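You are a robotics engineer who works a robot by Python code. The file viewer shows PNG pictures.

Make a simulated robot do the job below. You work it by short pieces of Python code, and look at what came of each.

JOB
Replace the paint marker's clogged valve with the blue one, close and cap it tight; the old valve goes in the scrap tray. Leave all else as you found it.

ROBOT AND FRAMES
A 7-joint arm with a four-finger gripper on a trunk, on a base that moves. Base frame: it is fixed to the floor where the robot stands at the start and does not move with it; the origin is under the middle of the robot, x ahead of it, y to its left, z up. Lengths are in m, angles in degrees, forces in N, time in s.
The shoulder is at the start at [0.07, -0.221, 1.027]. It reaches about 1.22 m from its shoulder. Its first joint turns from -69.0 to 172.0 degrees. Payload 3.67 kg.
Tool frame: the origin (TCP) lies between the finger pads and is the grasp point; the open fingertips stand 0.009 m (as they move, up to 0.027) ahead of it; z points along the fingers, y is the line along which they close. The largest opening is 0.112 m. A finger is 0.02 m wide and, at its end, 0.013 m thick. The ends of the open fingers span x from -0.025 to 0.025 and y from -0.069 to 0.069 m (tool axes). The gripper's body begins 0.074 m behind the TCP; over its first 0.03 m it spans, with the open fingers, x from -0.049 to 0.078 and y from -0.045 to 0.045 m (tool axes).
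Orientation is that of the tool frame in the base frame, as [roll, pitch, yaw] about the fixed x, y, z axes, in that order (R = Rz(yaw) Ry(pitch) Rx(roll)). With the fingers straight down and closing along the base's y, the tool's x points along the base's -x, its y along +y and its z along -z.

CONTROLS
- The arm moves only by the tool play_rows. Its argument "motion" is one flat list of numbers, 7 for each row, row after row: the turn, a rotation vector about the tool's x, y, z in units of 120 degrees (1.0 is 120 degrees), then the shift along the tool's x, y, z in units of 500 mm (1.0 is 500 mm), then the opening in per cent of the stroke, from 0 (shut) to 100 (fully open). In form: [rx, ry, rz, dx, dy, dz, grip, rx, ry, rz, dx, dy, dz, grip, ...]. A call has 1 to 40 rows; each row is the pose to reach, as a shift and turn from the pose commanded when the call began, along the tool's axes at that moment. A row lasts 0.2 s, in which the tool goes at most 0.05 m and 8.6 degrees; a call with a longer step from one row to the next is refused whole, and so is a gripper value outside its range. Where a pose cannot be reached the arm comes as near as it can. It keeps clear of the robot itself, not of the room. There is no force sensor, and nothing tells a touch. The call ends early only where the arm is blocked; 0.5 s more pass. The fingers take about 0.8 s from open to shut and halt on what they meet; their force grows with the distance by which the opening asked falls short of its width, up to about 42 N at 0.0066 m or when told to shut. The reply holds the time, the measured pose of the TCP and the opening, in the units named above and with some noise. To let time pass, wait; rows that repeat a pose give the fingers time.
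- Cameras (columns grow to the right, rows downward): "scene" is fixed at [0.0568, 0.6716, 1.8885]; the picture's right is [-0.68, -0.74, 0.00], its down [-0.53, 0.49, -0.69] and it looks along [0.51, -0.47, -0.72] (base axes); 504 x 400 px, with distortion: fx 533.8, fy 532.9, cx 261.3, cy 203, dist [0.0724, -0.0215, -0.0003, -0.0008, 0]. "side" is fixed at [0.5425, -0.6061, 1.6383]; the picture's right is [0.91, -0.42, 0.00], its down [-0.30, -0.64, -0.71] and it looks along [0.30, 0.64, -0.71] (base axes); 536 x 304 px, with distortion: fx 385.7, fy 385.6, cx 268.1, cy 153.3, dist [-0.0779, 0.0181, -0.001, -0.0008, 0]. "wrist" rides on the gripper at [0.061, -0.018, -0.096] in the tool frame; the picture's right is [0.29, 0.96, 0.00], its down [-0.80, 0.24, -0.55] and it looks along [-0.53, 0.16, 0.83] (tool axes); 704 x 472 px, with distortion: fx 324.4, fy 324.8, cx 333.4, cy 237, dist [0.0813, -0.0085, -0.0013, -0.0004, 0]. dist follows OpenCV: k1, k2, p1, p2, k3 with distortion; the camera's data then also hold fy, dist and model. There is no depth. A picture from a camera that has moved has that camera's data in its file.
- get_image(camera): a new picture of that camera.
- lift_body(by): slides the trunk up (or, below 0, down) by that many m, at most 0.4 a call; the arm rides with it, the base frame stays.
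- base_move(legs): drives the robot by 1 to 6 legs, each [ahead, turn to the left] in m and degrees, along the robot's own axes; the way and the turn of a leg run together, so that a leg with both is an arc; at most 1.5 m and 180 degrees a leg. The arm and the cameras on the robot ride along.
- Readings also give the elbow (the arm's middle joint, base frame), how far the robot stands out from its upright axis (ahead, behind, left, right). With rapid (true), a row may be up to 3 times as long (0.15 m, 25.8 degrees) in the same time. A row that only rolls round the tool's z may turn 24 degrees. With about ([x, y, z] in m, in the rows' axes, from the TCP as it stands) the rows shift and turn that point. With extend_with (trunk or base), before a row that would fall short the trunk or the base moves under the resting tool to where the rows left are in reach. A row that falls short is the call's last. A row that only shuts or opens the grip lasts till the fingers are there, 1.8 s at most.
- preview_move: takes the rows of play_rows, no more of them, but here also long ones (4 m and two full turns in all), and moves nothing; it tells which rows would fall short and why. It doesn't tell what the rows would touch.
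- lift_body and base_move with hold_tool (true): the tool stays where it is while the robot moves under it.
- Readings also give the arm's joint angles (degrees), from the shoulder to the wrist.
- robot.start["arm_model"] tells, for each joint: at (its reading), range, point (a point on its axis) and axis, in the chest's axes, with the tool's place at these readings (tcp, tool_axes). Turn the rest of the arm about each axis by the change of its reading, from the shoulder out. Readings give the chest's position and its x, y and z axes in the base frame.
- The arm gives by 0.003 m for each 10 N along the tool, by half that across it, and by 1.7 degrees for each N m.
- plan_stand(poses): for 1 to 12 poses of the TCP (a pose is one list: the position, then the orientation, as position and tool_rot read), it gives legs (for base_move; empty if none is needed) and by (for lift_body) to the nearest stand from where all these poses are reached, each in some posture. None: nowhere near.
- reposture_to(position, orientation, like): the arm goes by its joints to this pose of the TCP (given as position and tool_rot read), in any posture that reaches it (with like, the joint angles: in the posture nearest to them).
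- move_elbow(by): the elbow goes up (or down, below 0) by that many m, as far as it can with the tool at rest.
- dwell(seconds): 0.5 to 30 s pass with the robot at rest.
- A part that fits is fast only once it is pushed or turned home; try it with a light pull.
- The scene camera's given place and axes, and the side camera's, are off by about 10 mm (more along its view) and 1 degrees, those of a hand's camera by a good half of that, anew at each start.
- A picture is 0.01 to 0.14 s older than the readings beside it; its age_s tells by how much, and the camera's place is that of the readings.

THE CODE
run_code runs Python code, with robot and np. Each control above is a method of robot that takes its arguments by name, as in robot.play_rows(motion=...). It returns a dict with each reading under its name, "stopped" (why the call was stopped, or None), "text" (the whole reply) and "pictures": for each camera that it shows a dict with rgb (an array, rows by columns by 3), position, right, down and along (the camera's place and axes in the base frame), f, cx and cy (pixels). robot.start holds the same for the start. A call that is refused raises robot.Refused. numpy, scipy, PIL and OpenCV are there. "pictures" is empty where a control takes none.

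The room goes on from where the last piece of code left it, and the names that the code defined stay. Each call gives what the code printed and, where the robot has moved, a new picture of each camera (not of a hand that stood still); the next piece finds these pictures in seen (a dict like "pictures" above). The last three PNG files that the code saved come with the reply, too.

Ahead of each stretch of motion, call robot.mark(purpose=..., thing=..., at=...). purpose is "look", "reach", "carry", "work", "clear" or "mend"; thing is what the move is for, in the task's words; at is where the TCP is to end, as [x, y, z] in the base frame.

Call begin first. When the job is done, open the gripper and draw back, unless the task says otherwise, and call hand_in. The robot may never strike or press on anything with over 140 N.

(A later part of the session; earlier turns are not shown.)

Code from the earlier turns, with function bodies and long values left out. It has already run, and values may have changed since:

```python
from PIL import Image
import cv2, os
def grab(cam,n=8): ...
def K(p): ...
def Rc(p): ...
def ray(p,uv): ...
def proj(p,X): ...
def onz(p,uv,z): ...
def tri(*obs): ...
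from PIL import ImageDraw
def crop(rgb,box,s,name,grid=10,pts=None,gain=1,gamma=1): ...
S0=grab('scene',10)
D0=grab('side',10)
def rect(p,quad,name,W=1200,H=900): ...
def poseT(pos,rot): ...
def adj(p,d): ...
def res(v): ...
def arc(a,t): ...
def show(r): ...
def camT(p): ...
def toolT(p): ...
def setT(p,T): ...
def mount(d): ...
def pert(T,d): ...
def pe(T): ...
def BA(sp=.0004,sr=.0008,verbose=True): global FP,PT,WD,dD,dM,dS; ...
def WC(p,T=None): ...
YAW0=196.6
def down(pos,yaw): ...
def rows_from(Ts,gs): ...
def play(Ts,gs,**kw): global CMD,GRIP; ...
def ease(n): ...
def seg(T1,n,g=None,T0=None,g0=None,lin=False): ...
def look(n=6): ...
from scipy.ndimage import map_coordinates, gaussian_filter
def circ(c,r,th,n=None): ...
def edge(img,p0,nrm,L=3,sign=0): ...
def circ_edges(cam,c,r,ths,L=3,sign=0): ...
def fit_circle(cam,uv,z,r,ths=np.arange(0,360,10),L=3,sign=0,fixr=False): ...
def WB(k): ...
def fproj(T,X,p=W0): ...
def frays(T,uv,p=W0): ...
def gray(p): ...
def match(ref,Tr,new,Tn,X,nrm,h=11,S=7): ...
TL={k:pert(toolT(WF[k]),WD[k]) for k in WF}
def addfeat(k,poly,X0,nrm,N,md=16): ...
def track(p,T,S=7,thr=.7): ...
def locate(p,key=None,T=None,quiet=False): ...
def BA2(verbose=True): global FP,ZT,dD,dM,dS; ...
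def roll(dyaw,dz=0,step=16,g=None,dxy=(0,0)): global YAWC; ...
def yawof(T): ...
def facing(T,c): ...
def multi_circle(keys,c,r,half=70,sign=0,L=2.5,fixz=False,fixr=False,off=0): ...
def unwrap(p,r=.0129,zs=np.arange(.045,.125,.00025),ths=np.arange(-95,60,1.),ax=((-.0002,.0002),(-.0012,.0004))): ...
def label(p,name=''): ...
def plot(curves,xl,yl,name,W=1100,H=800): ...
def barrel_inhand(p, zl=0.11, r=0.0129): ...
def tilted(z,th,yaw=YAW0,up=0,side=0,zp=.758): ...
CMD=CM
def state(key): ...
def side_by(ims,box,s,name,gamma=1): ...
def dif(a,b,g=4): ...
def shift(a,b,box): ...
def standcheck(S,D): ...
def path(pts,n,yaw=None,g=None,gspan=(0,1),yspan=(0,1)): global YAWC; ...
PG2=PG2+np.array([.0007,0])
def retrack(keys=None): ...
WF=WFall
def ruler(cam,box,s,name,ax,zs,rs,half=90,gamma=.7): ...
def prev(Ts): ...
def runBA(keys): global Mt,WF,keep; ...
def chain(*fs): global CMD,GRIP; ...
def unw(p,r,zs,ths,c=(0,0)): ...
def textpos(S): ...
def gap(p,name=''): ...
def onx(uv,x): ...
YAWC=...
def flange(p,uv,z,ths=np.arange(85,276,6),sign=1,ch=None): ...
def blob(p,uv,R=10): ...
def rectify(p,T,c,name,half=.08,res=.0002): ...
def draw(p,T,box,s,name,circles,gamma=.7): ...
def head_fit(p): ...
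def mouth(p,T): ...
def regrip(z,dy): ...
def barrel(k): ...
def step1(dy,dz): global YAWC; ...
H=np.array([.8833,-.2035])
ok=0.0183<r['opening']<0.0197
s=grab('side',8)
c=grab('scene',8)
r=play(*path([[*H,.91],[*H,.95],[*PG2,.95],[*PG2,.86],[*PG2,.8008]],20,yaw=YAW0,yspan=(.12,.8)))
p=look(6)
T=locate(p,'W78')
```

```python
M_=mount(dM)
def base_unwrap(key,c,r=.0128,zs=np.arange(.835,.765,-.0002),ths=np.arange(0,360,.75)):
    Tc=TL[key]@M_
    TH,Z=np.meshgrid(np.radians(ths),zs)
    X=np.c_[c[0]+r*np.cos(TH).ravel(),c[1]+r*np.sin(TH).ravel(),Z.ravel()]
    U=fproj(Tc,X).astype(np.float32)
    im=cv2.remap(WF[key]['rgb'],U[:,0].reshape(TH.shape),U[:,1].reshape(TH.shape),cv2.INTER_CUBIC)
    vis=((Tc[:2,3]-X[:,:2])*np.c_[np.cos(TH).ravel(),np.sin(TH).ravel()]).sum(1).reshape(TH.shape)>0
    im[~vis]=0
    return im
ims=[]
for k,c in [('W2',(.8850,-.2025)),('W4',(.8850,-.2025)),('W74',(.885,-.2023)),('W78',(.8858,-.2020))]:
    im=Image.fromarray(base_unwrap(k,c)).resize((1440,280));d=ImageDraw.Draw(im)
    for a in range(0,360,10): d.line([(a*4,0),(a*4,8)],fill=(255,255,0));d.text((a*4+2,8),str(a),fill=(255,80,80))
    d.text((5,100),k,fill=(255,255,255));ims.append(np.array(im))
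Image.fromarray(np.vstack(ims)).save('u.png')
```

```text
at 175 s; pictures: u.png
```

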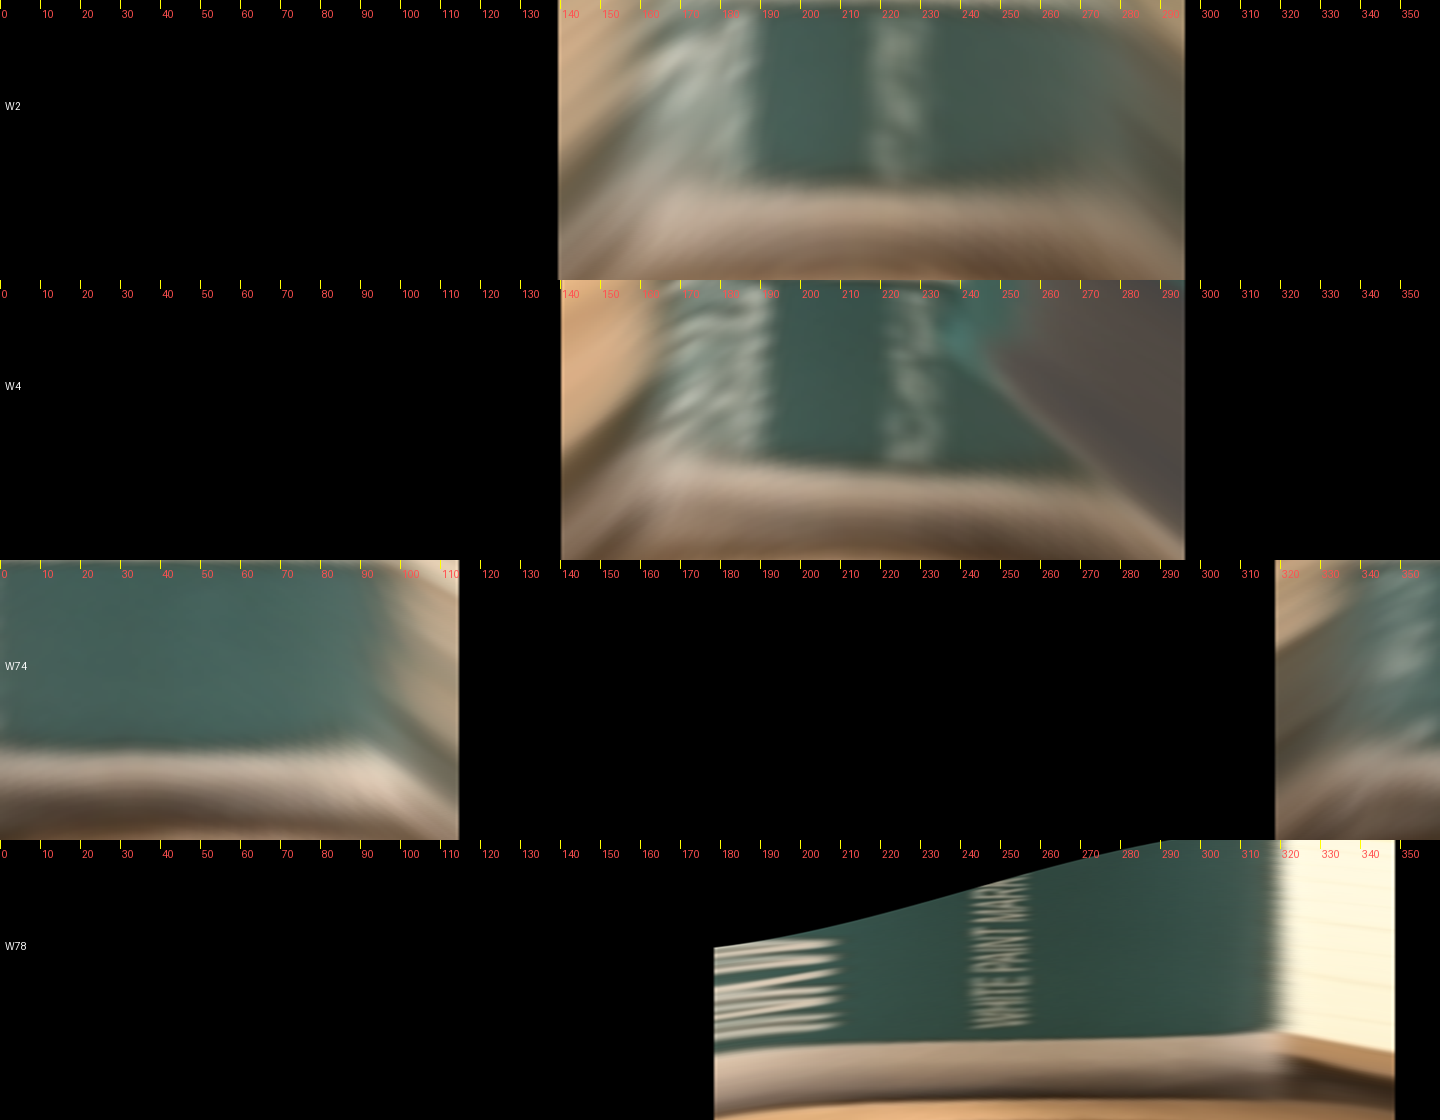

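```python
for k in ['W%d'%i for i in range(55,79)]:
    if k in TL: print(k,np.round(TL[k][:3,3],4),np.round(pe(TL[k])[1][2]%360,1))
def text_angle(key,c0,zr=(.792,.826),r=.0128,guess=None,zsil=None):
    Tc=TL[key]@M_;img=WF[key]['rgb'].astype(float)
    c=np.array(c0,float)
    out=[]
    for it in range(3):
        v=Tc[:2,3]-c;D=np.linalg.norm(v);a0=np.arctan2(v[1],v[0]);b=np.arccos(r/D)
        offs=[]
        for s in(1,-1):
            a=a0+s*b;nrm=np.array([np.cos(a),np.sin(a)]);ds=np.arange(-.003,.003,.00005);zs=np.arange(*(zsil or zr),.0005)
            Dg,Z=np.meshgrid(ds,zs);X=np.c_[c[0]+nrm[0]*(r+Dg.ravel()),c[1]+nrm[1]*(r+Dg.ravel()),Z.ravel()]
            U=fproj(Tc,X);pr=map_coordinates(img[...,0],[U[:,1],U[:,0]],order=3).reshape(Z.shape).mean(0);g=np.gradient(pr)
            w=np.maximum(g-.5*g.max(),0);offs.append((w@ds)/w.sum())
        lat=np.array([-np.sin(a0),np.cos(a0)]);c=c+lat*(offs[0]-offs[1])/2
    ths=np.arange(guess-22,guess+22,.5);zs=np.arange(*zr,.0003);TH,Z=np.meshgrid(np.radians(ths),zs)
    X=np.c_[c[0]+r*np.cos(TH).ravel(),c[1]+r*np.sin(TH).ravel(),Z.ravel()];U=fproj(Tc,X)
    pr=map_coordinates(img[...,0],[U[:,1],U[:,0]],order=3).reshape(Z.shape).mean(0)
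    m=abs(ths-guess)<13;w=np.maximum(pr[m]-pr.min()-.6*(pr[m].max()-pr.min()),0)
    print(key,'axis',c.round(4),'sil',np.round(np.array(offs)*1000,2),'text',round(w@ths[m]/w.sum(),1),pr[::6].round(0))
for k in('W67','W68','W71','W74'): text_angle(k,(.885,-.2023),guess=352)
text_angle('W78',(.8858,-.202),zr=(.79,.81),guess=250)
text_angle('W2',(.885,-.2025),guess=225)
text_angle('W3',(.885,-.2025),guess=225)
```

```text
W55 [ 0.8848 -0.2024  0.9036] 196.8
W56 [ 0.885  -0.2011  0.8973] 196.8
W57 [ 0.8853 -0.2027  0.8868] 196.8
W58 [ 0.8849 -0.203   0.91  ] 196.9
W59 [ 0.9049 -0.2661  0.7778] 196.8
W60 [ 0.9031 -0.266   0.7766] 196.9
W61 [ 0.8835 -0.2026  0.9062] 196.9
W62 [ 0.8845 -0.2031  0.8995] 196.8
W63 [ 0.8862 -0.202   0.8938] 196.8
W64 [ 0.8856 -0.2033  0.8866] 196.8
W65 [ 0.8842 -0.2033  0.8824] 196.9
W66 [ 0.8848 -0.2037  0.8813] 16.7
W67 [ 0.8847 -0.2026  0.8822] 16.8
W68 [ 0.8847 -0.2026  0.8822] 16.8
W69 [ 0.8845 -0.2028  0.8827] 16.8
W70 [ 0.8846 -0.2022  0.8807] 16.8
W71 [ 0.8864 -0.2021  0.8812] 16.8
W72 [ 0.884 -0.202  0.881] 16.6
W73 [ 0.8844 -0.2024  0.8788] 16.7
W74 [ 0.8851 -0.2028  0.8778] 16.9
W75 [ 0.8851 -0.2028  0.8778] 16.9
W76 [ 0.8847 -0.2023  0.8766] 196.8
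W77 [ 0.8846 -0.2018  0.8765] 92.2
W78 [ 0.9175 -0.3185  0.8003] 196.8
W67 axis [ 0.8851 -0.2024] sil [-0.51 -0.51] text 353.8 [106. 101.  98.  97.  95.  94.  95. 100. 106. 107.  97.  81.  74.  73.  72.]
W68 axis [ 0.8851 -0.2024] sil [-0.52 -0.52] text 353.7 [106. 101.  98.  97.  95.  94.  95. 100. 106. 107.  97.  81.  74.  73.  72.]
W71 axis [ 0.8851 -0.2024] sil [-0.26 -0.26] text 349.4 [107. 101.  97.  96.  99. 107. 114. 115. 108.  93.  78.  73.  71.  71.  70.]
W74 axis [ 0.885  -0.2023] sil [-0.3 -0.3] text 349.0 [104.  99.  95.  93.  95.  99. 105. 105. 101.  90.  77.  71.  70.  69.  69.]
W78 axis [ 0.8849 -0.2019] sil [-0.77 -0.77] text 253.2 [ 53.  52.  52.  51.  51.  50.  58.  92.  96. 100.  86.  62.  49.  49.  48.]
W2 axis [ 0.8854 -0.2031] sil [0.53 0.53] text 219.8 [ 68.  67.  67.  73.  91. 106. 104.  96.  83.  72.  67.  67.  68.  69.  70.]
W3 axis [ 0.8851 -0.2026] sil [-0.15 -0.15] text 222.9 [ 62.  61.  60.  60.  65.  86. 100.  99.  92.  76.  63.  59.  60.  60.  61.]
at 175 s; pictures: none, as the robot has not moved
```

```python
k='W78'
c,r_,sd,Es=multi_circle([k],[.9175,-.3182,.806],.0125,half=100,sign=0,fixz=True,off=180)
print(c,r_,sd,'minus tool',(c[:2]-TL[k][:2,3])*1000, 'tool axes',TL[k][:3,:3].T@(c-TL[k][:3,3])*1000)
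c2,r2,sd2,Es2=multi_circle([k],[.9175,-.3182,.7461],.0129,half=55,sign=0,fixz=True,fixr=True)
print(c2,r2,sd2,'tool axes',TL[k][:3,:3].T@(c2-TL[k][:3,3])*1000)
crop(WF[k]['rgb'],(280,120,420,300),5,'w.png',grid=20,pts=np.vstack([Es[k],Es2[k]]),gamma=.7)
for kk in TL:
    if abs(TL[kk][1,3]+.318)<.005 and TL[kk][2,3]<.81: print(kk,pe(TL[kk]))
```

```text
[ 0.9178 -0.318   0.806 ] 0.01177354053811231 0.0001809931773135352 minus tool [0.2575 0.4775] tool axes [-0.3813  0.389  -5.656 ]
[ 0.9181 -0.318   0.7461] 0.01290002487651288 0.00019997019656201276 tool axes [-0.7532  0.2346 54.2437]
W20 (array([ 0.9175, -0.3182,  0.8022]), array([-179.98,    0.17, -163.53]))
W78 (array([ 0.9175, -0.3185,  0.8003]), array([ 179.94,   -0.03, -163.22]))
at 175 s; pictures: w.png
```

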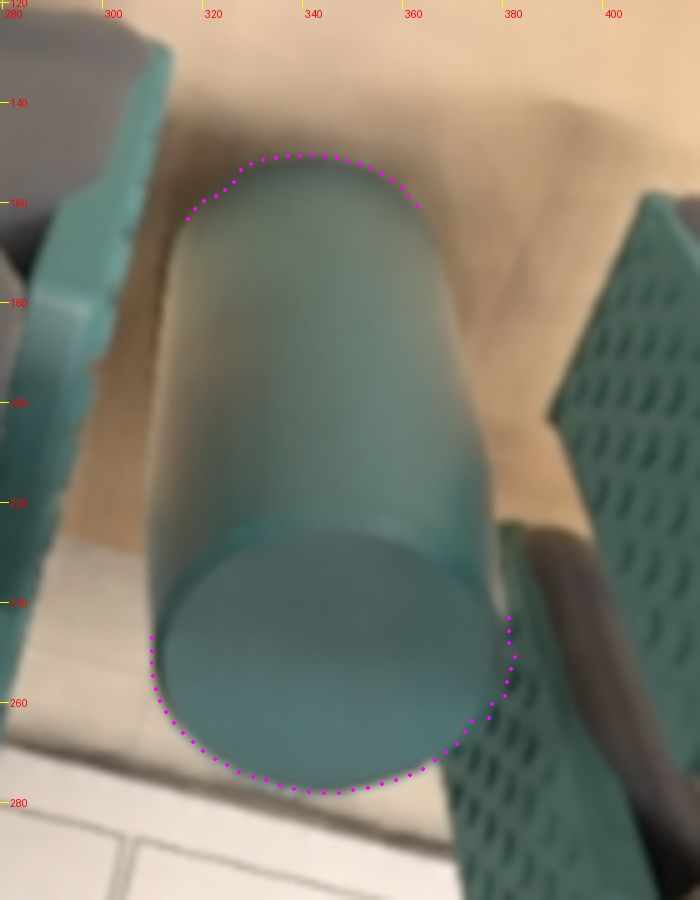

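```python
robot.mark(purpose="reach",thing="marker cap",at=[PG2[0],PG2[1],0.801])
r=play([CMD.copy()],[0])
p=look(4);T=locate(p,'W79')
assert .0228<r['opening']<.0248
HC=np.array([.8838,-.2032])
robot.mark(purpose="carry",thing="marker cap",at=[HC[0],HC[1],0.892])
r=play(*path([[*PG2,.84],[*PG2,.975],[*HC,.985],[*HC,.945]],16))
p=look(6);T=locate(p,'W80');barrel('W80')
side_by([WF['W79']['rgb'],p['rgb']],(270,60,420,300),4,'w.png',gamma=.8)
```

```text
{'t': 175.6, 'stopped': None, 'position': [0.917, -0.319, 0.7986], 'tool_rot': [180.0, -0.1, -163.3], 'opening': 0.0241, 'joint angles': [159.6, 48.0, -9.9, 115.3, -59.3, -46.7, 16.8]}
cam-derived (array([ 0.9164, -0.3192,  0.7991]), array([ 179.93,   -0.1 , -163.11])) minus cmd (mm) [-0.4223  0.7726 -1.7205] rot [0.0425 0.1173 0.2897]
located (array([ 0.9172, -0.3183,  0.7996]), array([ 179.91,   -0.04, -163.22])) n 69 med px 0.12 minus cmd mm [ 0.3683  1.6637 -1.1767]
max step 0.0242 max turn 0.0
{'t': 179.3, 'stopped': None, 'position': [0.8838, -0.1999, 0.9433], 'tool_rot': [180.0, -0.1, -163.3], 'opening': 0.0241, 'joint angles': [165.8, 21.1, -10.6, 120.0, -25.2, -44.3, 2.4]}
cam-derived (array([ 0.8853, -0.2014,  0.9443]), array([ 179.98,    0.02, -163.15])) minus cmd (mm) [ 1.5271  1.8114 -0.7052] rot [ 0.0285 -0.0165  0.2484]
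located (array([ 0.8853, -0.2009,  0.9439]), array([ 179.87,   -0.04, -163.23])) n 101 med px 0.09 minus cmd mm [ 1.5457  2.3141 -1.1192]
barrel [ 0.8844 -0.2024  0.835 ] minus tool mm [-0.9593 -1.4969]
at 179 s; pictures: scene, wrist, side, w.png
```

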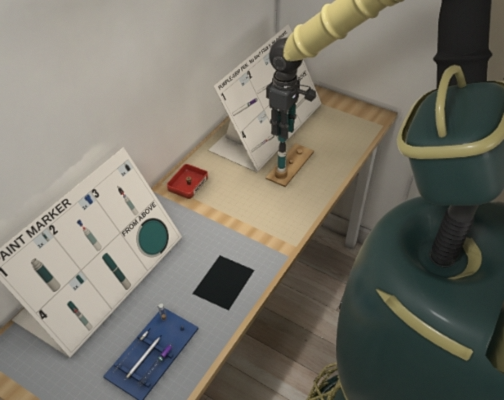

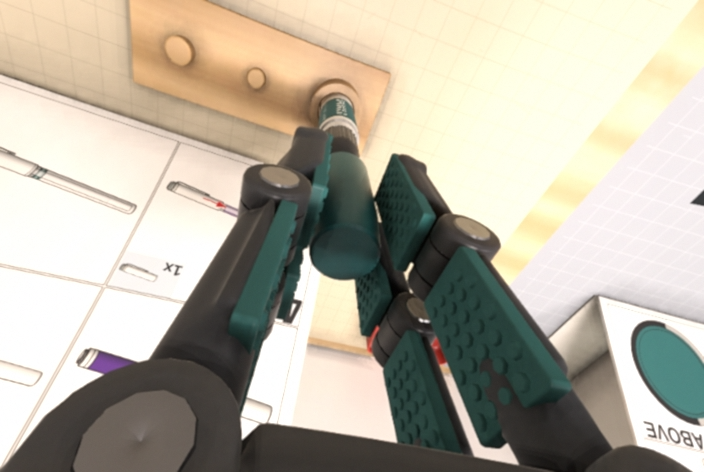

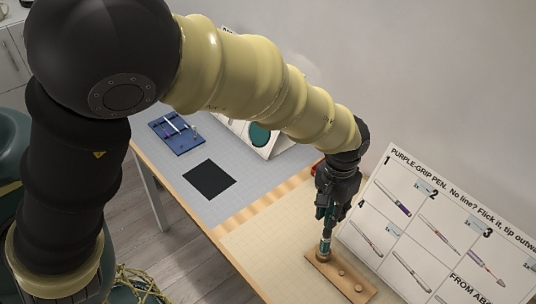

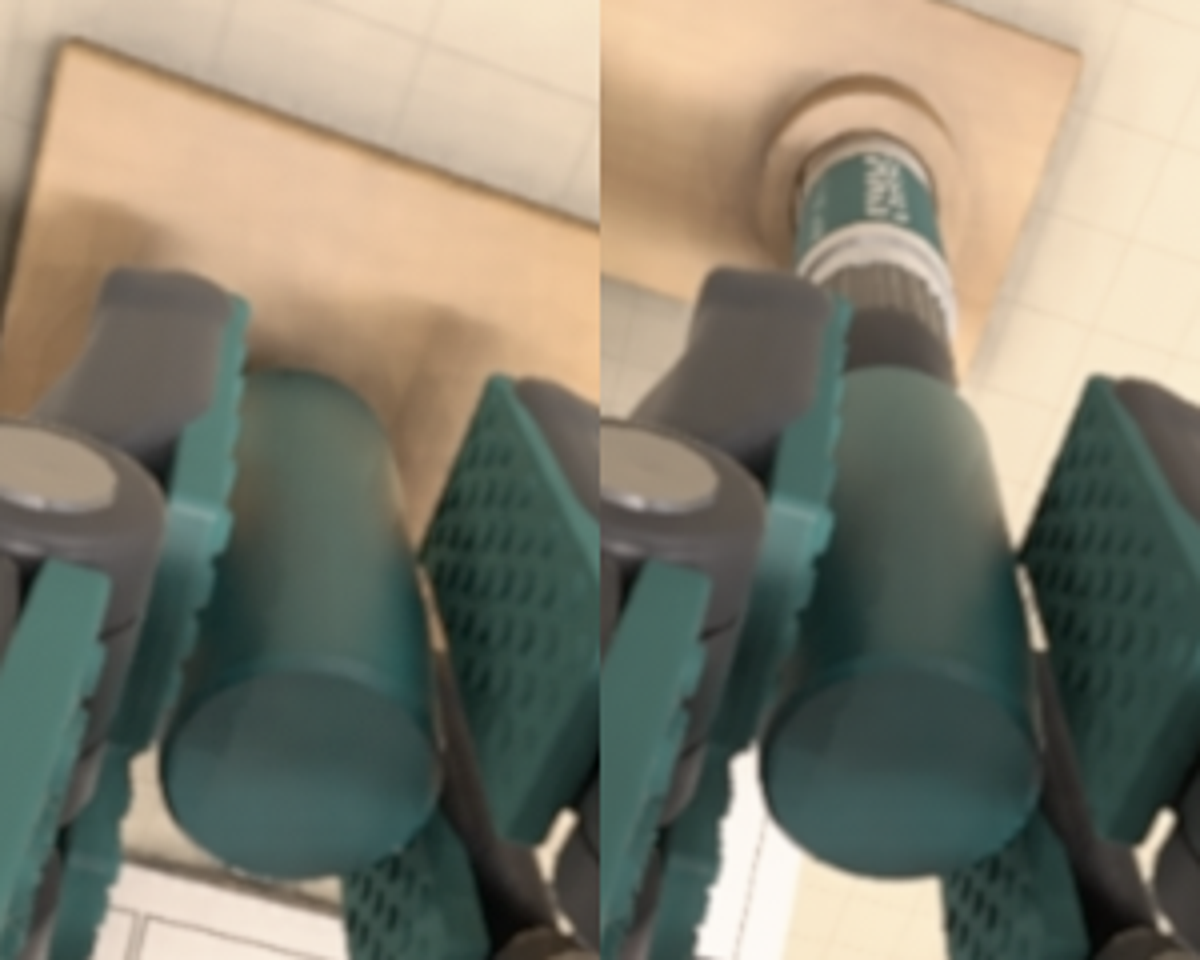

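```python
k='W80';T=TL[k]
zb=T[2,3]-.0535
c2,r2,sd2,Es2=multi_circle([k],[*T[:2,3],zb],.0129,half=35,sign=0,fixz=True,fixr=True,off=-12)
print('cap mouth',c2,sd2,'tool axes',T[:3,:3].T@(c2-T[:3,3])*1000)
c1,r1,sd1,Es1=multi_circle([k],[*T[:2,3],T[2,3]+.0064],.0118,half=75,sign=0,fixz=True,fixr=True,off=190)
print('cap top',c1,sd1,'tool axes',T[:3,:3].T@(c1-T[:3,3])*1000)
pts=[Es2[k],Es1[k]]
for z,rr,sg in[(.8335,.0128,1),(.7758,.0128,1),(.848,.0105,1)]:
    c,_,sd,E=multi_circle([k],[.8848,-.2022,z],rr,half=50,sign=0,fixz=True,fixr=True,L=1.5);print(z,c,sd);pts.append(E[k])
crop(WF[k]['rgb'],(300,75,385,175),9,'w.png',grid=10,pts=np.vstack(pts),gamma=.9)
text_angle('W80',(.8848,-.2022),guess=252)
for kk in('W2','W3','W4'): print(kk,pe(TL[kk]))
barrel('W3');barrel('W2');label(WF['W4'],'W4')
```

```text
cap mouth [ 0.8861 -0.2004  0.8904] 0.00024114794793899476 tool axes [-0.9299  0.1364 53.4998]
cap top [ 0.886  -0.2006  0.9503] 0.0001629194759365994 tool axes [-0.681   0.1469 -6.4001]
0.8335 [ 0.8848 -0.202   0.8335] 8.040345982329502e-05
0.7758 [ 0.8844 -0.2021  0.7758] 0.00011803313159111074
0.848 [ 0.8842 -0.2025  0.848 ] 0.00013228807164437665
W80 axis [ 0.8853 -0.2029] sil [0.92 0.9 ] text 254.2 [64. 65. 65. 67. 73. 82. 89. 90. 87. 84. 85. 87. 89. 89. 89.]
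W2 (array([ 0.885 , -0.203 ,  0.9392]), array([ 179.82,   -0.15, -163.38]))
W3 (array([ 0.8861, -0.2014,  0.8938]), array([ 179.77,   -0.17, -163.34]))
W4 (array([ 0.8858, -0.2029,  0.8944]), array([ 179.94,   -0.03, -163.31]))
barrel [ 0.8851 -0.2028  0.835 ] minus tool mm [-1.0231 -1.4465]
barrel [ 0.885  -0.2029  0.835 ] minus tool mm [0.0708 0.1272]
W4 cap edge 56.24 label top 61.0 label bottom 112.17 text angle -28.7
at 179 s; pictures: w.png
```

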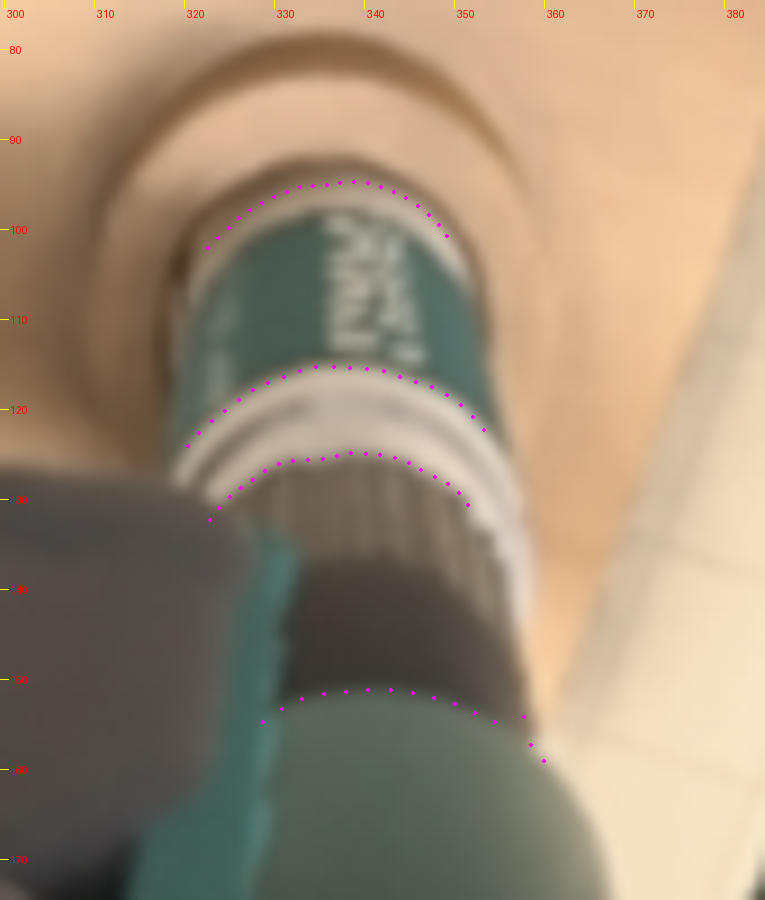

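```python
HC=np.array([.8826,-.2047])
robot.mark(purpose="carry",thing="marker cap",at=[HC[0],HC[1],0.892])
r=play(*path([[*HC,.938],[*HC,.9055]],6))
p=look(6);T=locate(p,'W81');k='W81'
c2,r2,sd2,Es2=multi_circle([k],[*T[:2,3],T[2,3]-.0535],.0129,half=30,sign=0,fixz=True,fixr=True,off=-14)
print('cap mouth',c2,sd2,'tool axes',T[:3,:3].T@(c2-T[:3,3])*1000)
c,_,sd,E=multi_circle([k],[.8848,-.2022,.8335],.0128,half=35,sign=0,fixz=True,fixr=True,L=1.5,off=-12);print('label top',c,sd)
crop(WF[k]['rgb'],(290,90,400,200),8,'w.png',grid=10,pts=np.vstack([Es2[k],E[k]]),gamma=.9)
```

```text
max step 0.0085 max turn 0.0
{'t': 180.7, 'stopped': None, 'position': [0.8827, -0.2023, 0.906], 'tool_rot': [180.0, -0.1, -163.3], 'opening': 0.0241, 'joint angles': [162.6, 21.3, -11.2, 121.3, -26.1, -39.8, 2.8]}
cam-derived (array([ 0.8846, -0.2033,  0.9068]), array([ 179.91,   -0.17, -163.19])) minus cmd (mm) [2.0086 1.4    1.3147] rot [0.0418 0.1869 0.2127]
located (array([ 0.8841, -0.2028,  0.9063]), array([ 179.89,   -0.11, -163.23])) n 96 med px 0.09 minus cmd mm [1.5292 1.8622 0.7567]
cap mouth [ 0.8851 -0.2024  0.8528] 3.817568481386649e-05 tool axes [-1.1286  0.0073 53.498 ]
label top [ 0.885  -0.2018  0.8335] 0.00011302356475509744
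at 181 s; pictures: scene, wrist, side, w.png
```

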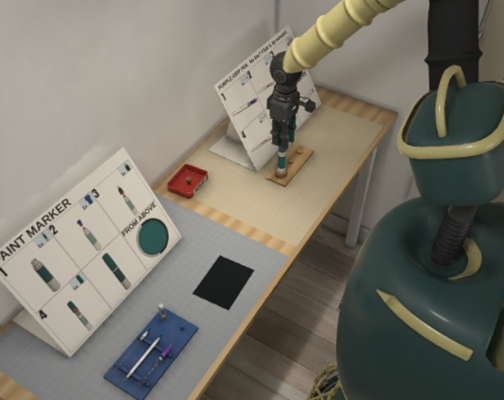

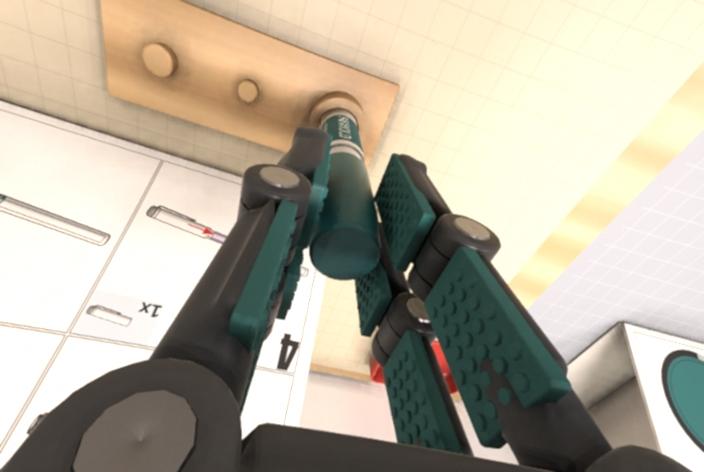

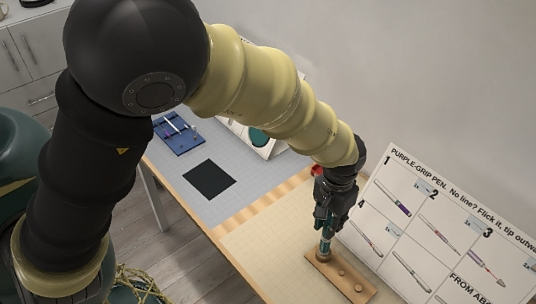

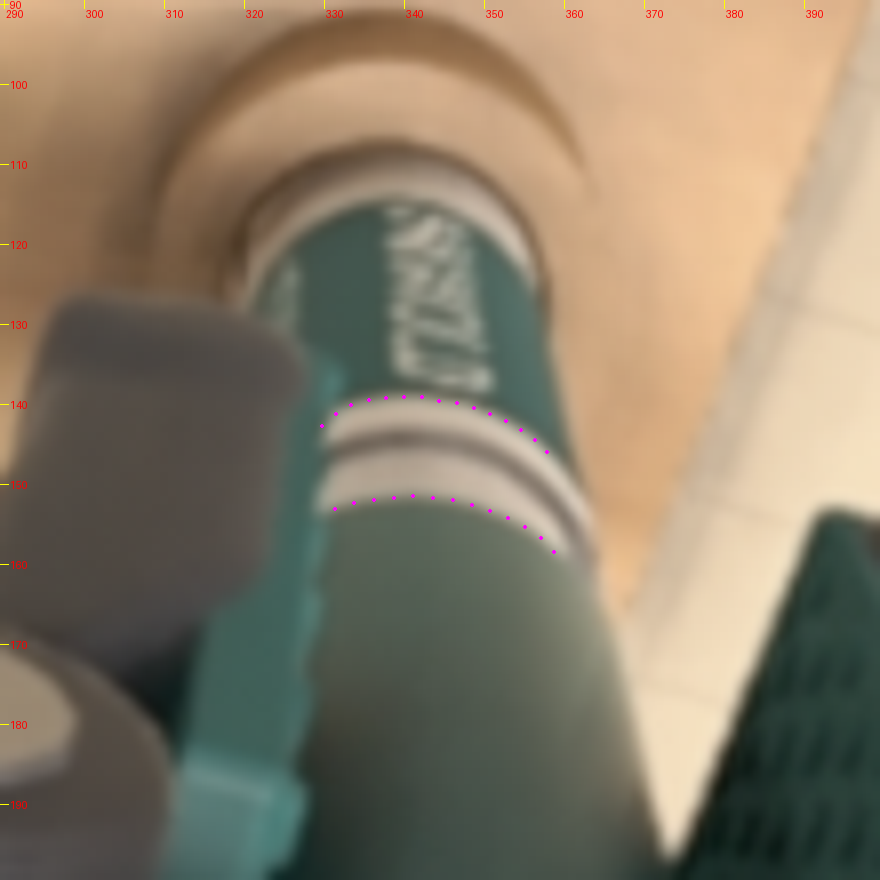

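```python
HC=np.array([.8828,-.2043])
robot.mark(purpose="work",thing="marker cap (press it home)",at=[HC[0],HC[1],0.8916])
r=play(*seg(down([*HC,.8808],YAWC),7))
p=look(6);T=locate(p,'W82');k='W82'
label(p,'now');label(WF['W4'],'W4')
side_by([WF['W4']['rgb'],p['rgb']],(295,95,395,295),5,'w.png',gamma=.9)
```

```text
{'t': 182.3, 'stopped': None, 'position': [0.8835, -0.2016, 0.8903], 'tool_rot': [-179.8, -0.1, -163.3], 'opening': 0.0241, 'joint angles': [160.9, 21.2, -11.4, 121.6, -26.4, -37.7, 2.9]}
cam-derived (array([ 0.8838, -0.2025,  0.8911]), array([ 180.  ,    0.07, -163.11])) minus cmd (mm) [ 0.988   1.8428 10.3402] rot [ 0.0224 -0.0694  0.2931]
located (array([ 0.8839, -0.202 ,  0.8915]), array([-179.92,    0.07, -163.2 ])) n 87 med px 0.1 minus cmd mm [ 1.1191  2.2634 10.6967]
now cap edge 54.41 label top 65.56 label bottom 107.4 text angle -7.3
W4 cap edge 56.24 label top 61.0 label bottom 112.17 text angle -28.7
at 182 s; pictures: scene, wrist, side, w.png
```

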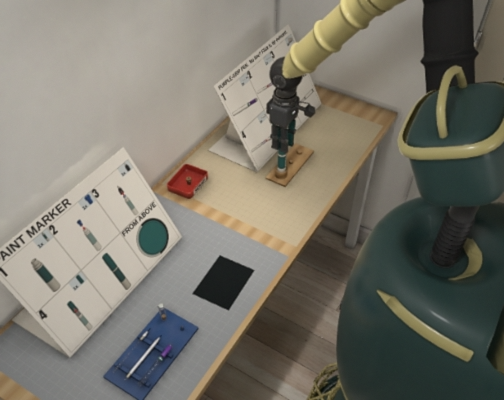

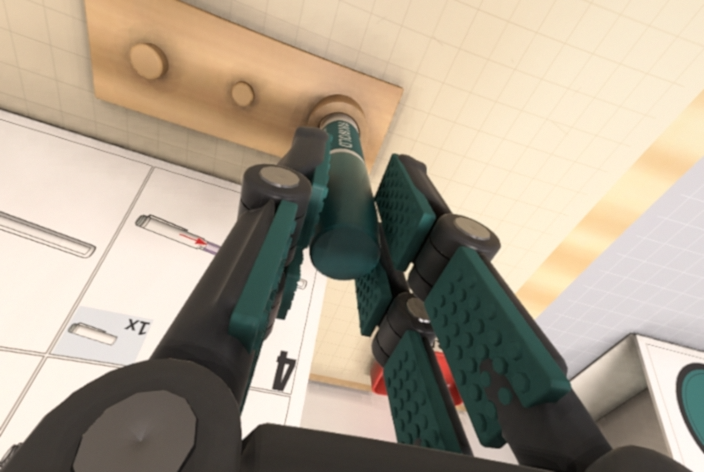

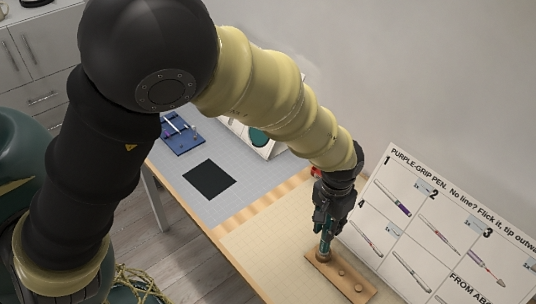

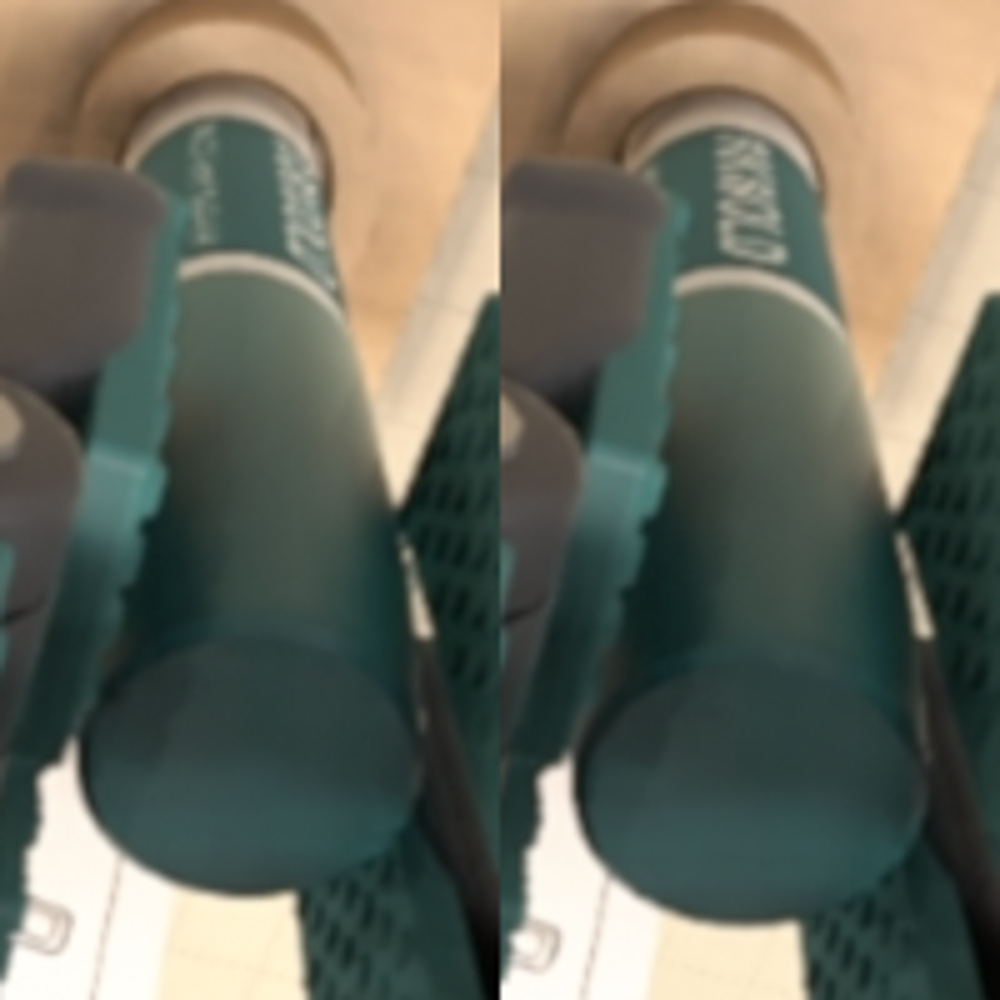

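```python
robot.mark(purpose="work",thing="marker cap (light pull to check it holds)",at=[HC[0],HC[1],0.896])
r=play(*seg(down([*HC,.8965],YAWC),4))
p=look(6);T=locate(p,'W83');k='W83'
def ring(p,name=''):
    U,zs,ths=unwrap(p)
    pr=U[:,(ths>-2)&(ths<12),0].mean(1);g=np.gradient(pr)
    def pk(lo,hi,s):
        m=(zs>lo)&(zs<hi);w=np.maximum(s*g[m],0);w=np.maximum(w-.4*w.max(),0);return round(1000*(w@zs[m])/max(w.sum(),1e-9),2)
    a,b,c=pk(.05,.060,1),pk(.055,.064,-1),pk(.1,.122,1);print(name,'cap edge',a,'label top',b,'ring',round(b-a,2),'label bottom',c)
ring(WF['W4'],'start');ring(WF['W82'],'pressed');ring(p,'pulled')
side_by([WF['W4']['rgb'],WF['W82']['rgb'],p['rgb']],(305,90,380,175),6,'w.png',gamma=.9)
```

```text
{'t': 183.4, 'stopped': None, 'position': [0.8832, -0.2012, 0.8957], 'tool_rot': [179.9, 0.0, -163.2], 'opening': 0.0241, 'joint angles': [161.8, 21.7, -11.2, 121.6, -27.0, -38.6, 3.5]}
cam-derived (array([ 0.8837, -0.2037,  0.8967]), array([ 179.92,    0.02, -163.16])) minus cmd (mm) [0.9032 0.5899 0.2106] rot [0.0823 0.0022 0.2362]
located (array([ 0.8841, -0.203 ,  0.8965]), array([ 179.93,   -0.03, -163.22])) n 95 med px 0.1 minus cmd mm [1.2942 1.2706 0.0105]
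start cap edge 56.1 label top 60.93 ring 4.83 label bottom 112.1
pressed cap edge 51.88 label top 56.51 ring 4.63 label bottom 107.08
pulled cap edge 51.89 label top 56.54 ring 4.65 label bottom 106.93
at 183 s; pictures: scene, wrist, side, w.png
```

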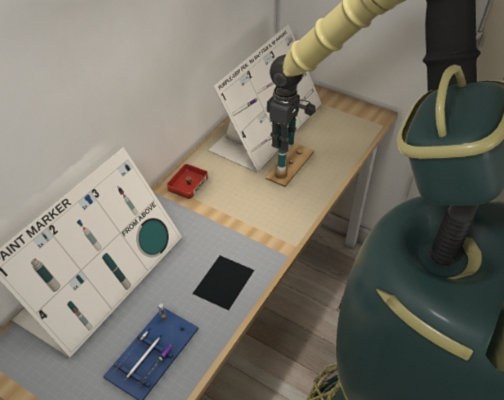

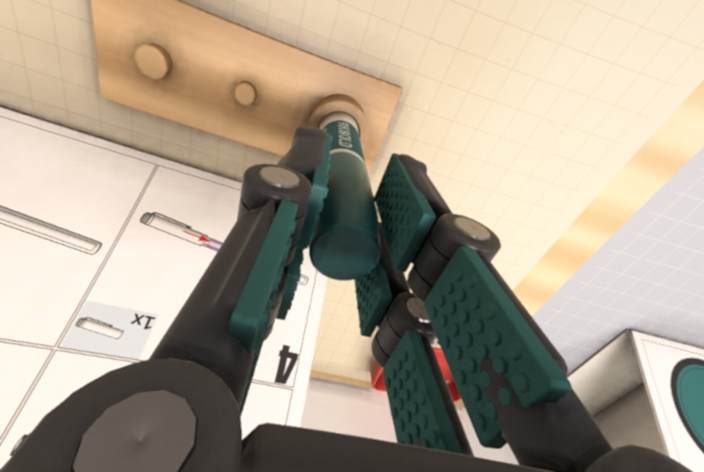

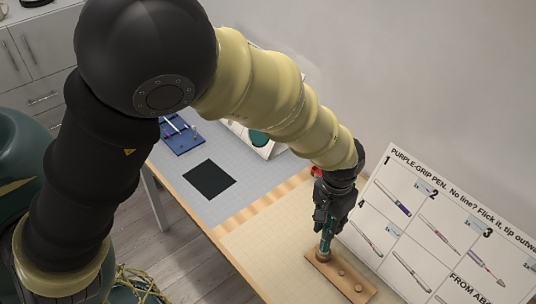

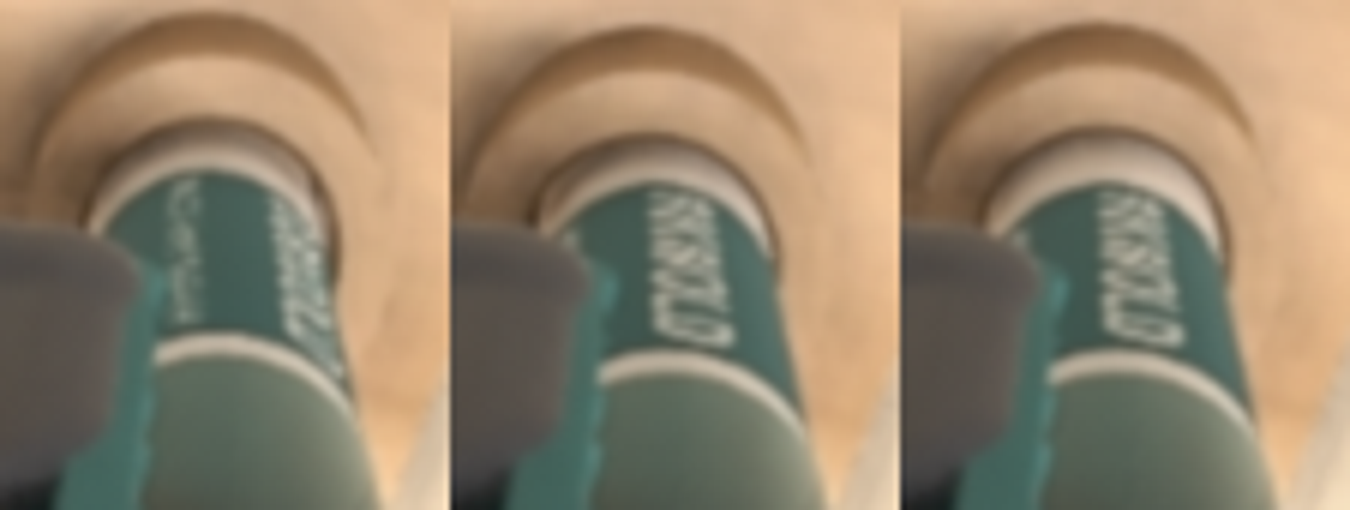

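```python
robot.mark(purpose="carry",thing="paint marker (set it back in its stand)",at=[HC[0],HC[1],0.891])
r=play(*roll(-30,dz=-.006,step=7.5,dxy=(.0003,.0004)))
HC=CMD[:2,3].copy()
robot.mark(purpose="clear",thing="paint marker",at=[.79,-.23,1.02])
r=play(*chain(lambda:([CMD.copy()],[42]),lambda:path([[*HC,.93],[*HC,1.0],[.79,-.23,1.02]],10,g=100,gspan=(.1,.8))))
p=look(6);T=locate(p,'W84')
Image.fromarray(p['rgb']).resize((1408,944),Image.BICUBIC).save('w.png')
c=grab('scene',8);s=grab('side',8)
print(type(S0),type(D0))
Image.fromarray(np.hstack([S0['rgb'] if S0['rgb'].shape==c['rgb'].shape else D0['rgb'],c['rgb']])).resize((2016,800),Image.BICUBIC).save('c.png')
Image.fromarray(np.vstack([D0['rgb'] if D0['rgb'].shape==s['rgb'].shape else S0['rgb'],s['rgb']])).resize((1072,1216),Image.BICUBIC).save('s.png')
```

```text
{'t': 184.6, 'stopped': None, 'position': [0.8837, -0.2025, 0.8915], 'tool_rot': [-180.0, -0.2, 166.7], 'opening': 0.0241, 'joint angles': [159.6, 15.0, -15.0, 121.6, -14.4, -35.7, 22.3]}
max step 0.0251 max turn 0.0
{'t': 187.5, 'stopped': None, 'position': [0.7906, -0.2275, 1.0194], 'tool_rot': [-179.9, 0.0, 166.7], 'opening': 0.1121, 'joint angles': [169.7, -8.9, -32.3, 128.3, 17.4, -48.9, -12.7]}
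cam-derived (array([ 0.7902, -0.2285,  1.0201]), array([179.95,  -0.05, 166.61])) minus cmd (mm) [0.1689 1.5318 0.1234] rot [0.0616 0.0384 0.0136]
located (array([ 0.7907, -0.2266,  1.0205]), array([-179.94,    0.04,  166.58])) n 111 med px 0.13 minus cmd mm [0.7481 3.4272 0.5485]
<class 'dict'> <class 'dict'>
at 188 s; pictures: scene, wrist, side, w.png, s.png
```

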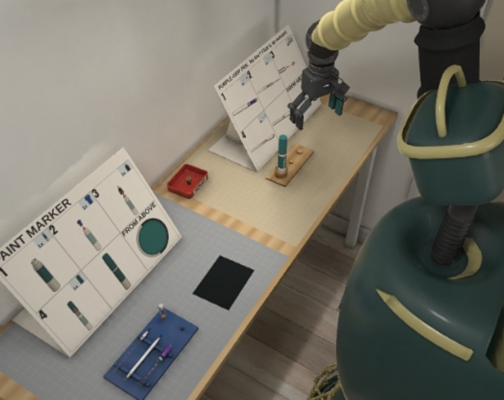

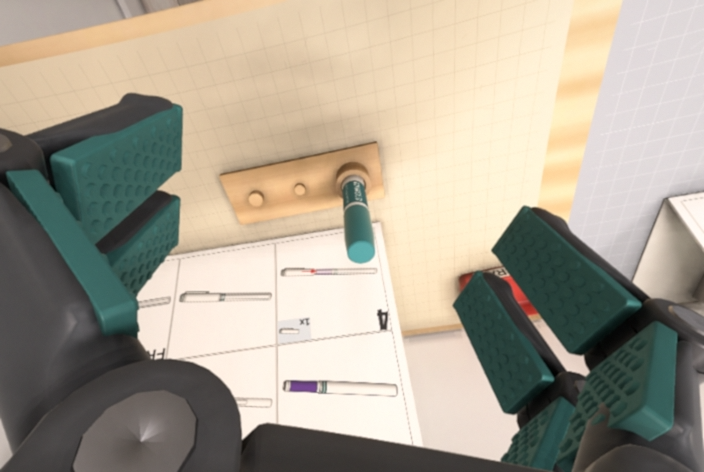

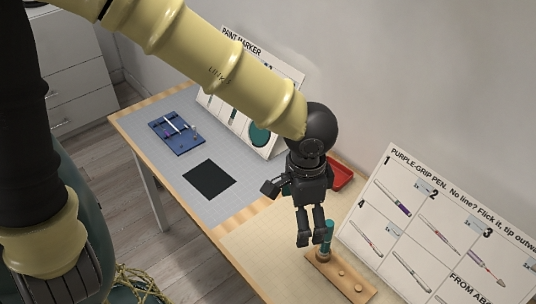

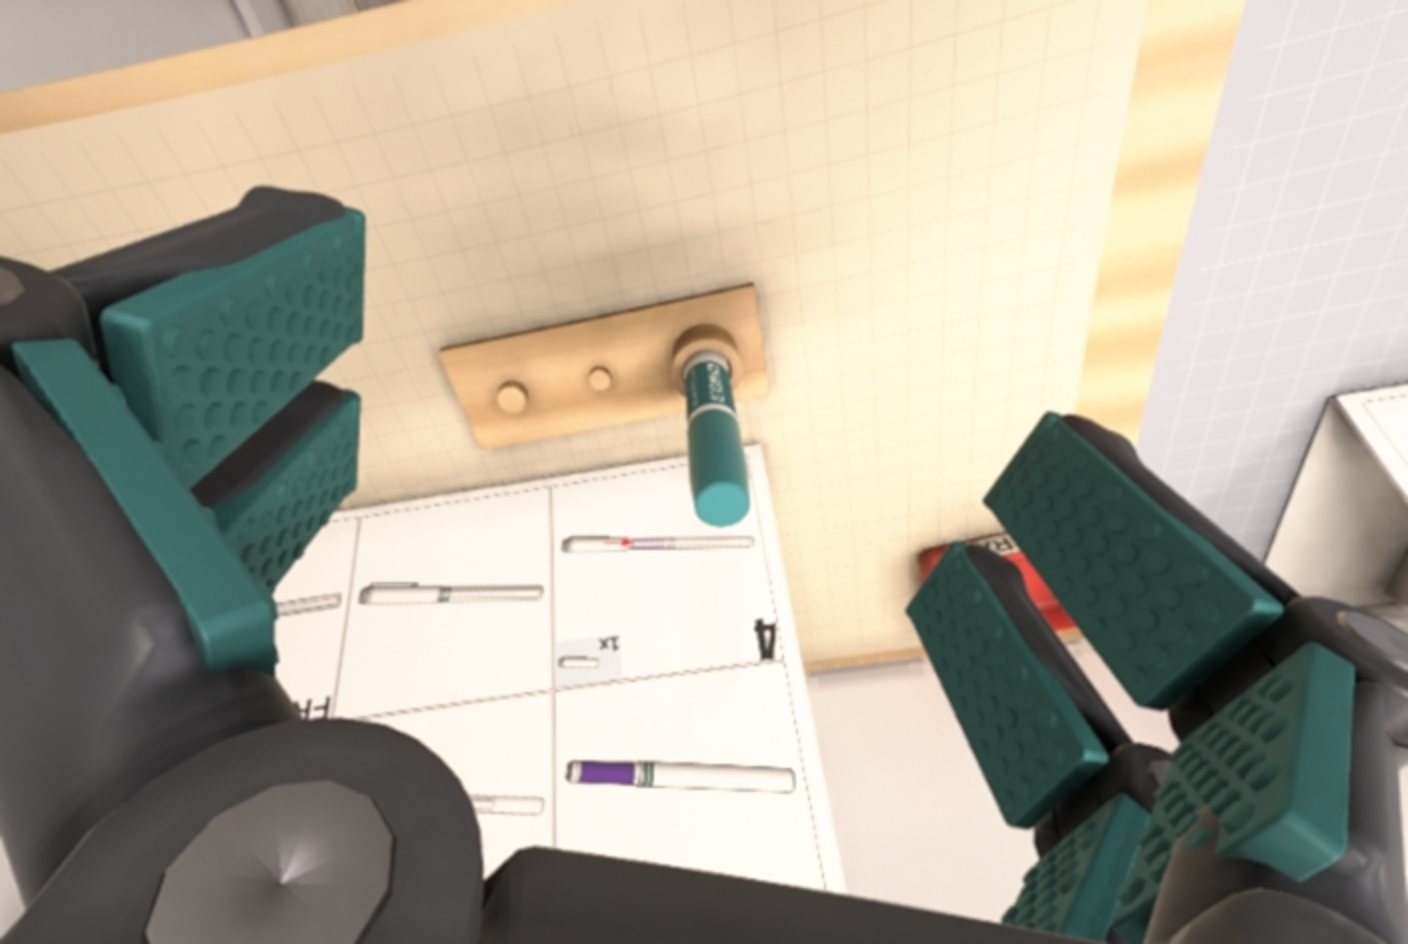

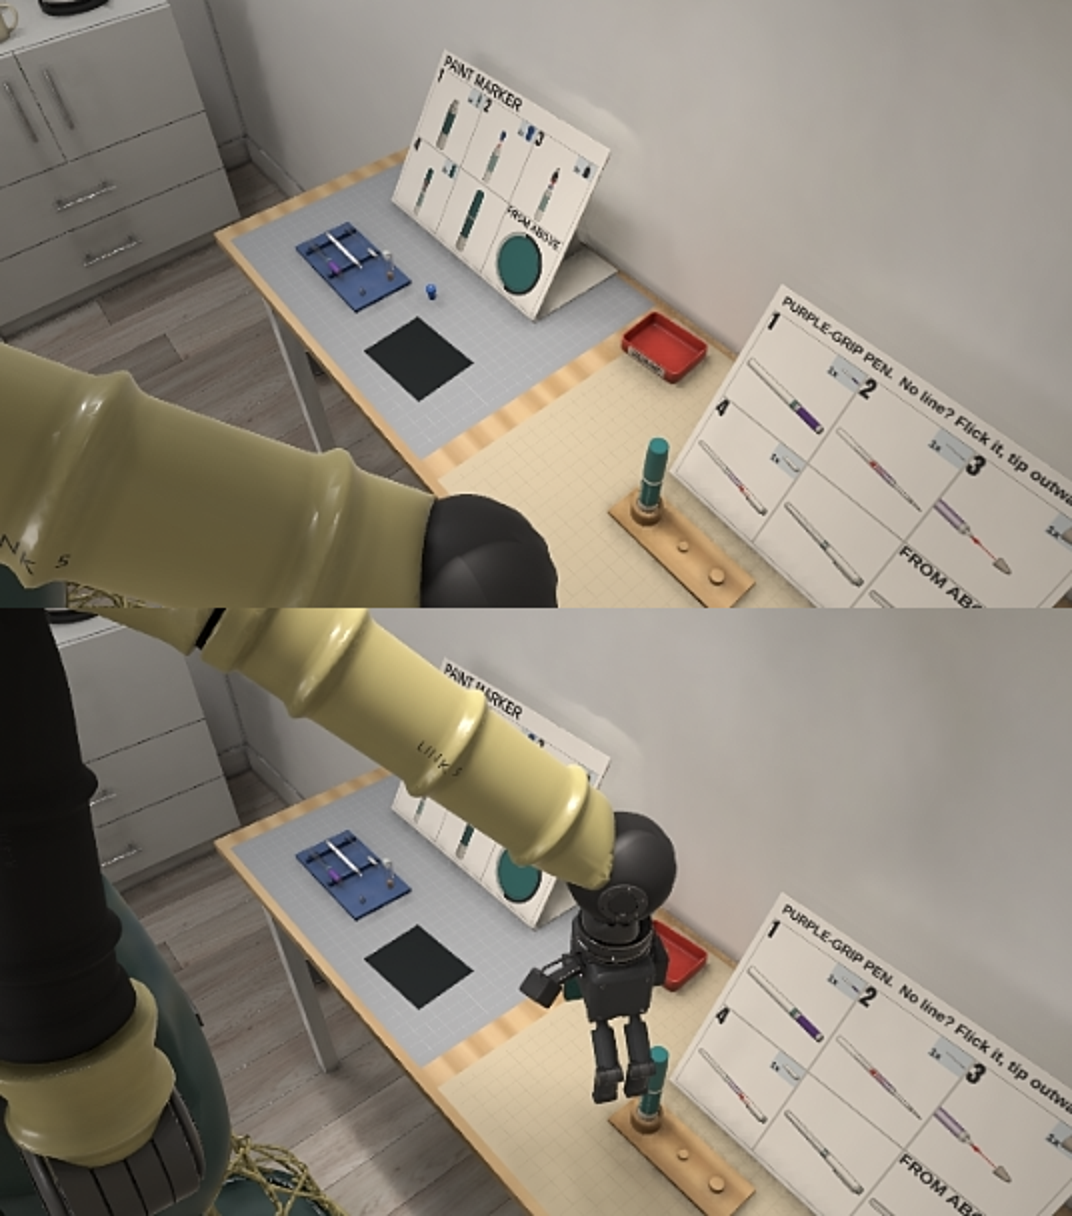

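```python
A=S0['rgb'] if S0['rgb'].shape==c['rgb'].shape else D0['rgb']
side_by([A,c['rgb']],(150,110,330,215),4,'a.png')
side_by([A,c['rgb']],(0,130,290,400),2.5,'b.png')
ct,rt,sd,E=multi_circle(['W84'],[.885,-.2026,.898],.0118,half=170,sign=0,L=2.5,fixr=False,fixz=True);print('cap top',ct,rt,sd)
```

```text
cap top [ 0.8855 -0.2028  0.898 ] 0.011333738817671388 0.0005061922175058294
at 188 s; pictures: a.png, b.png
```

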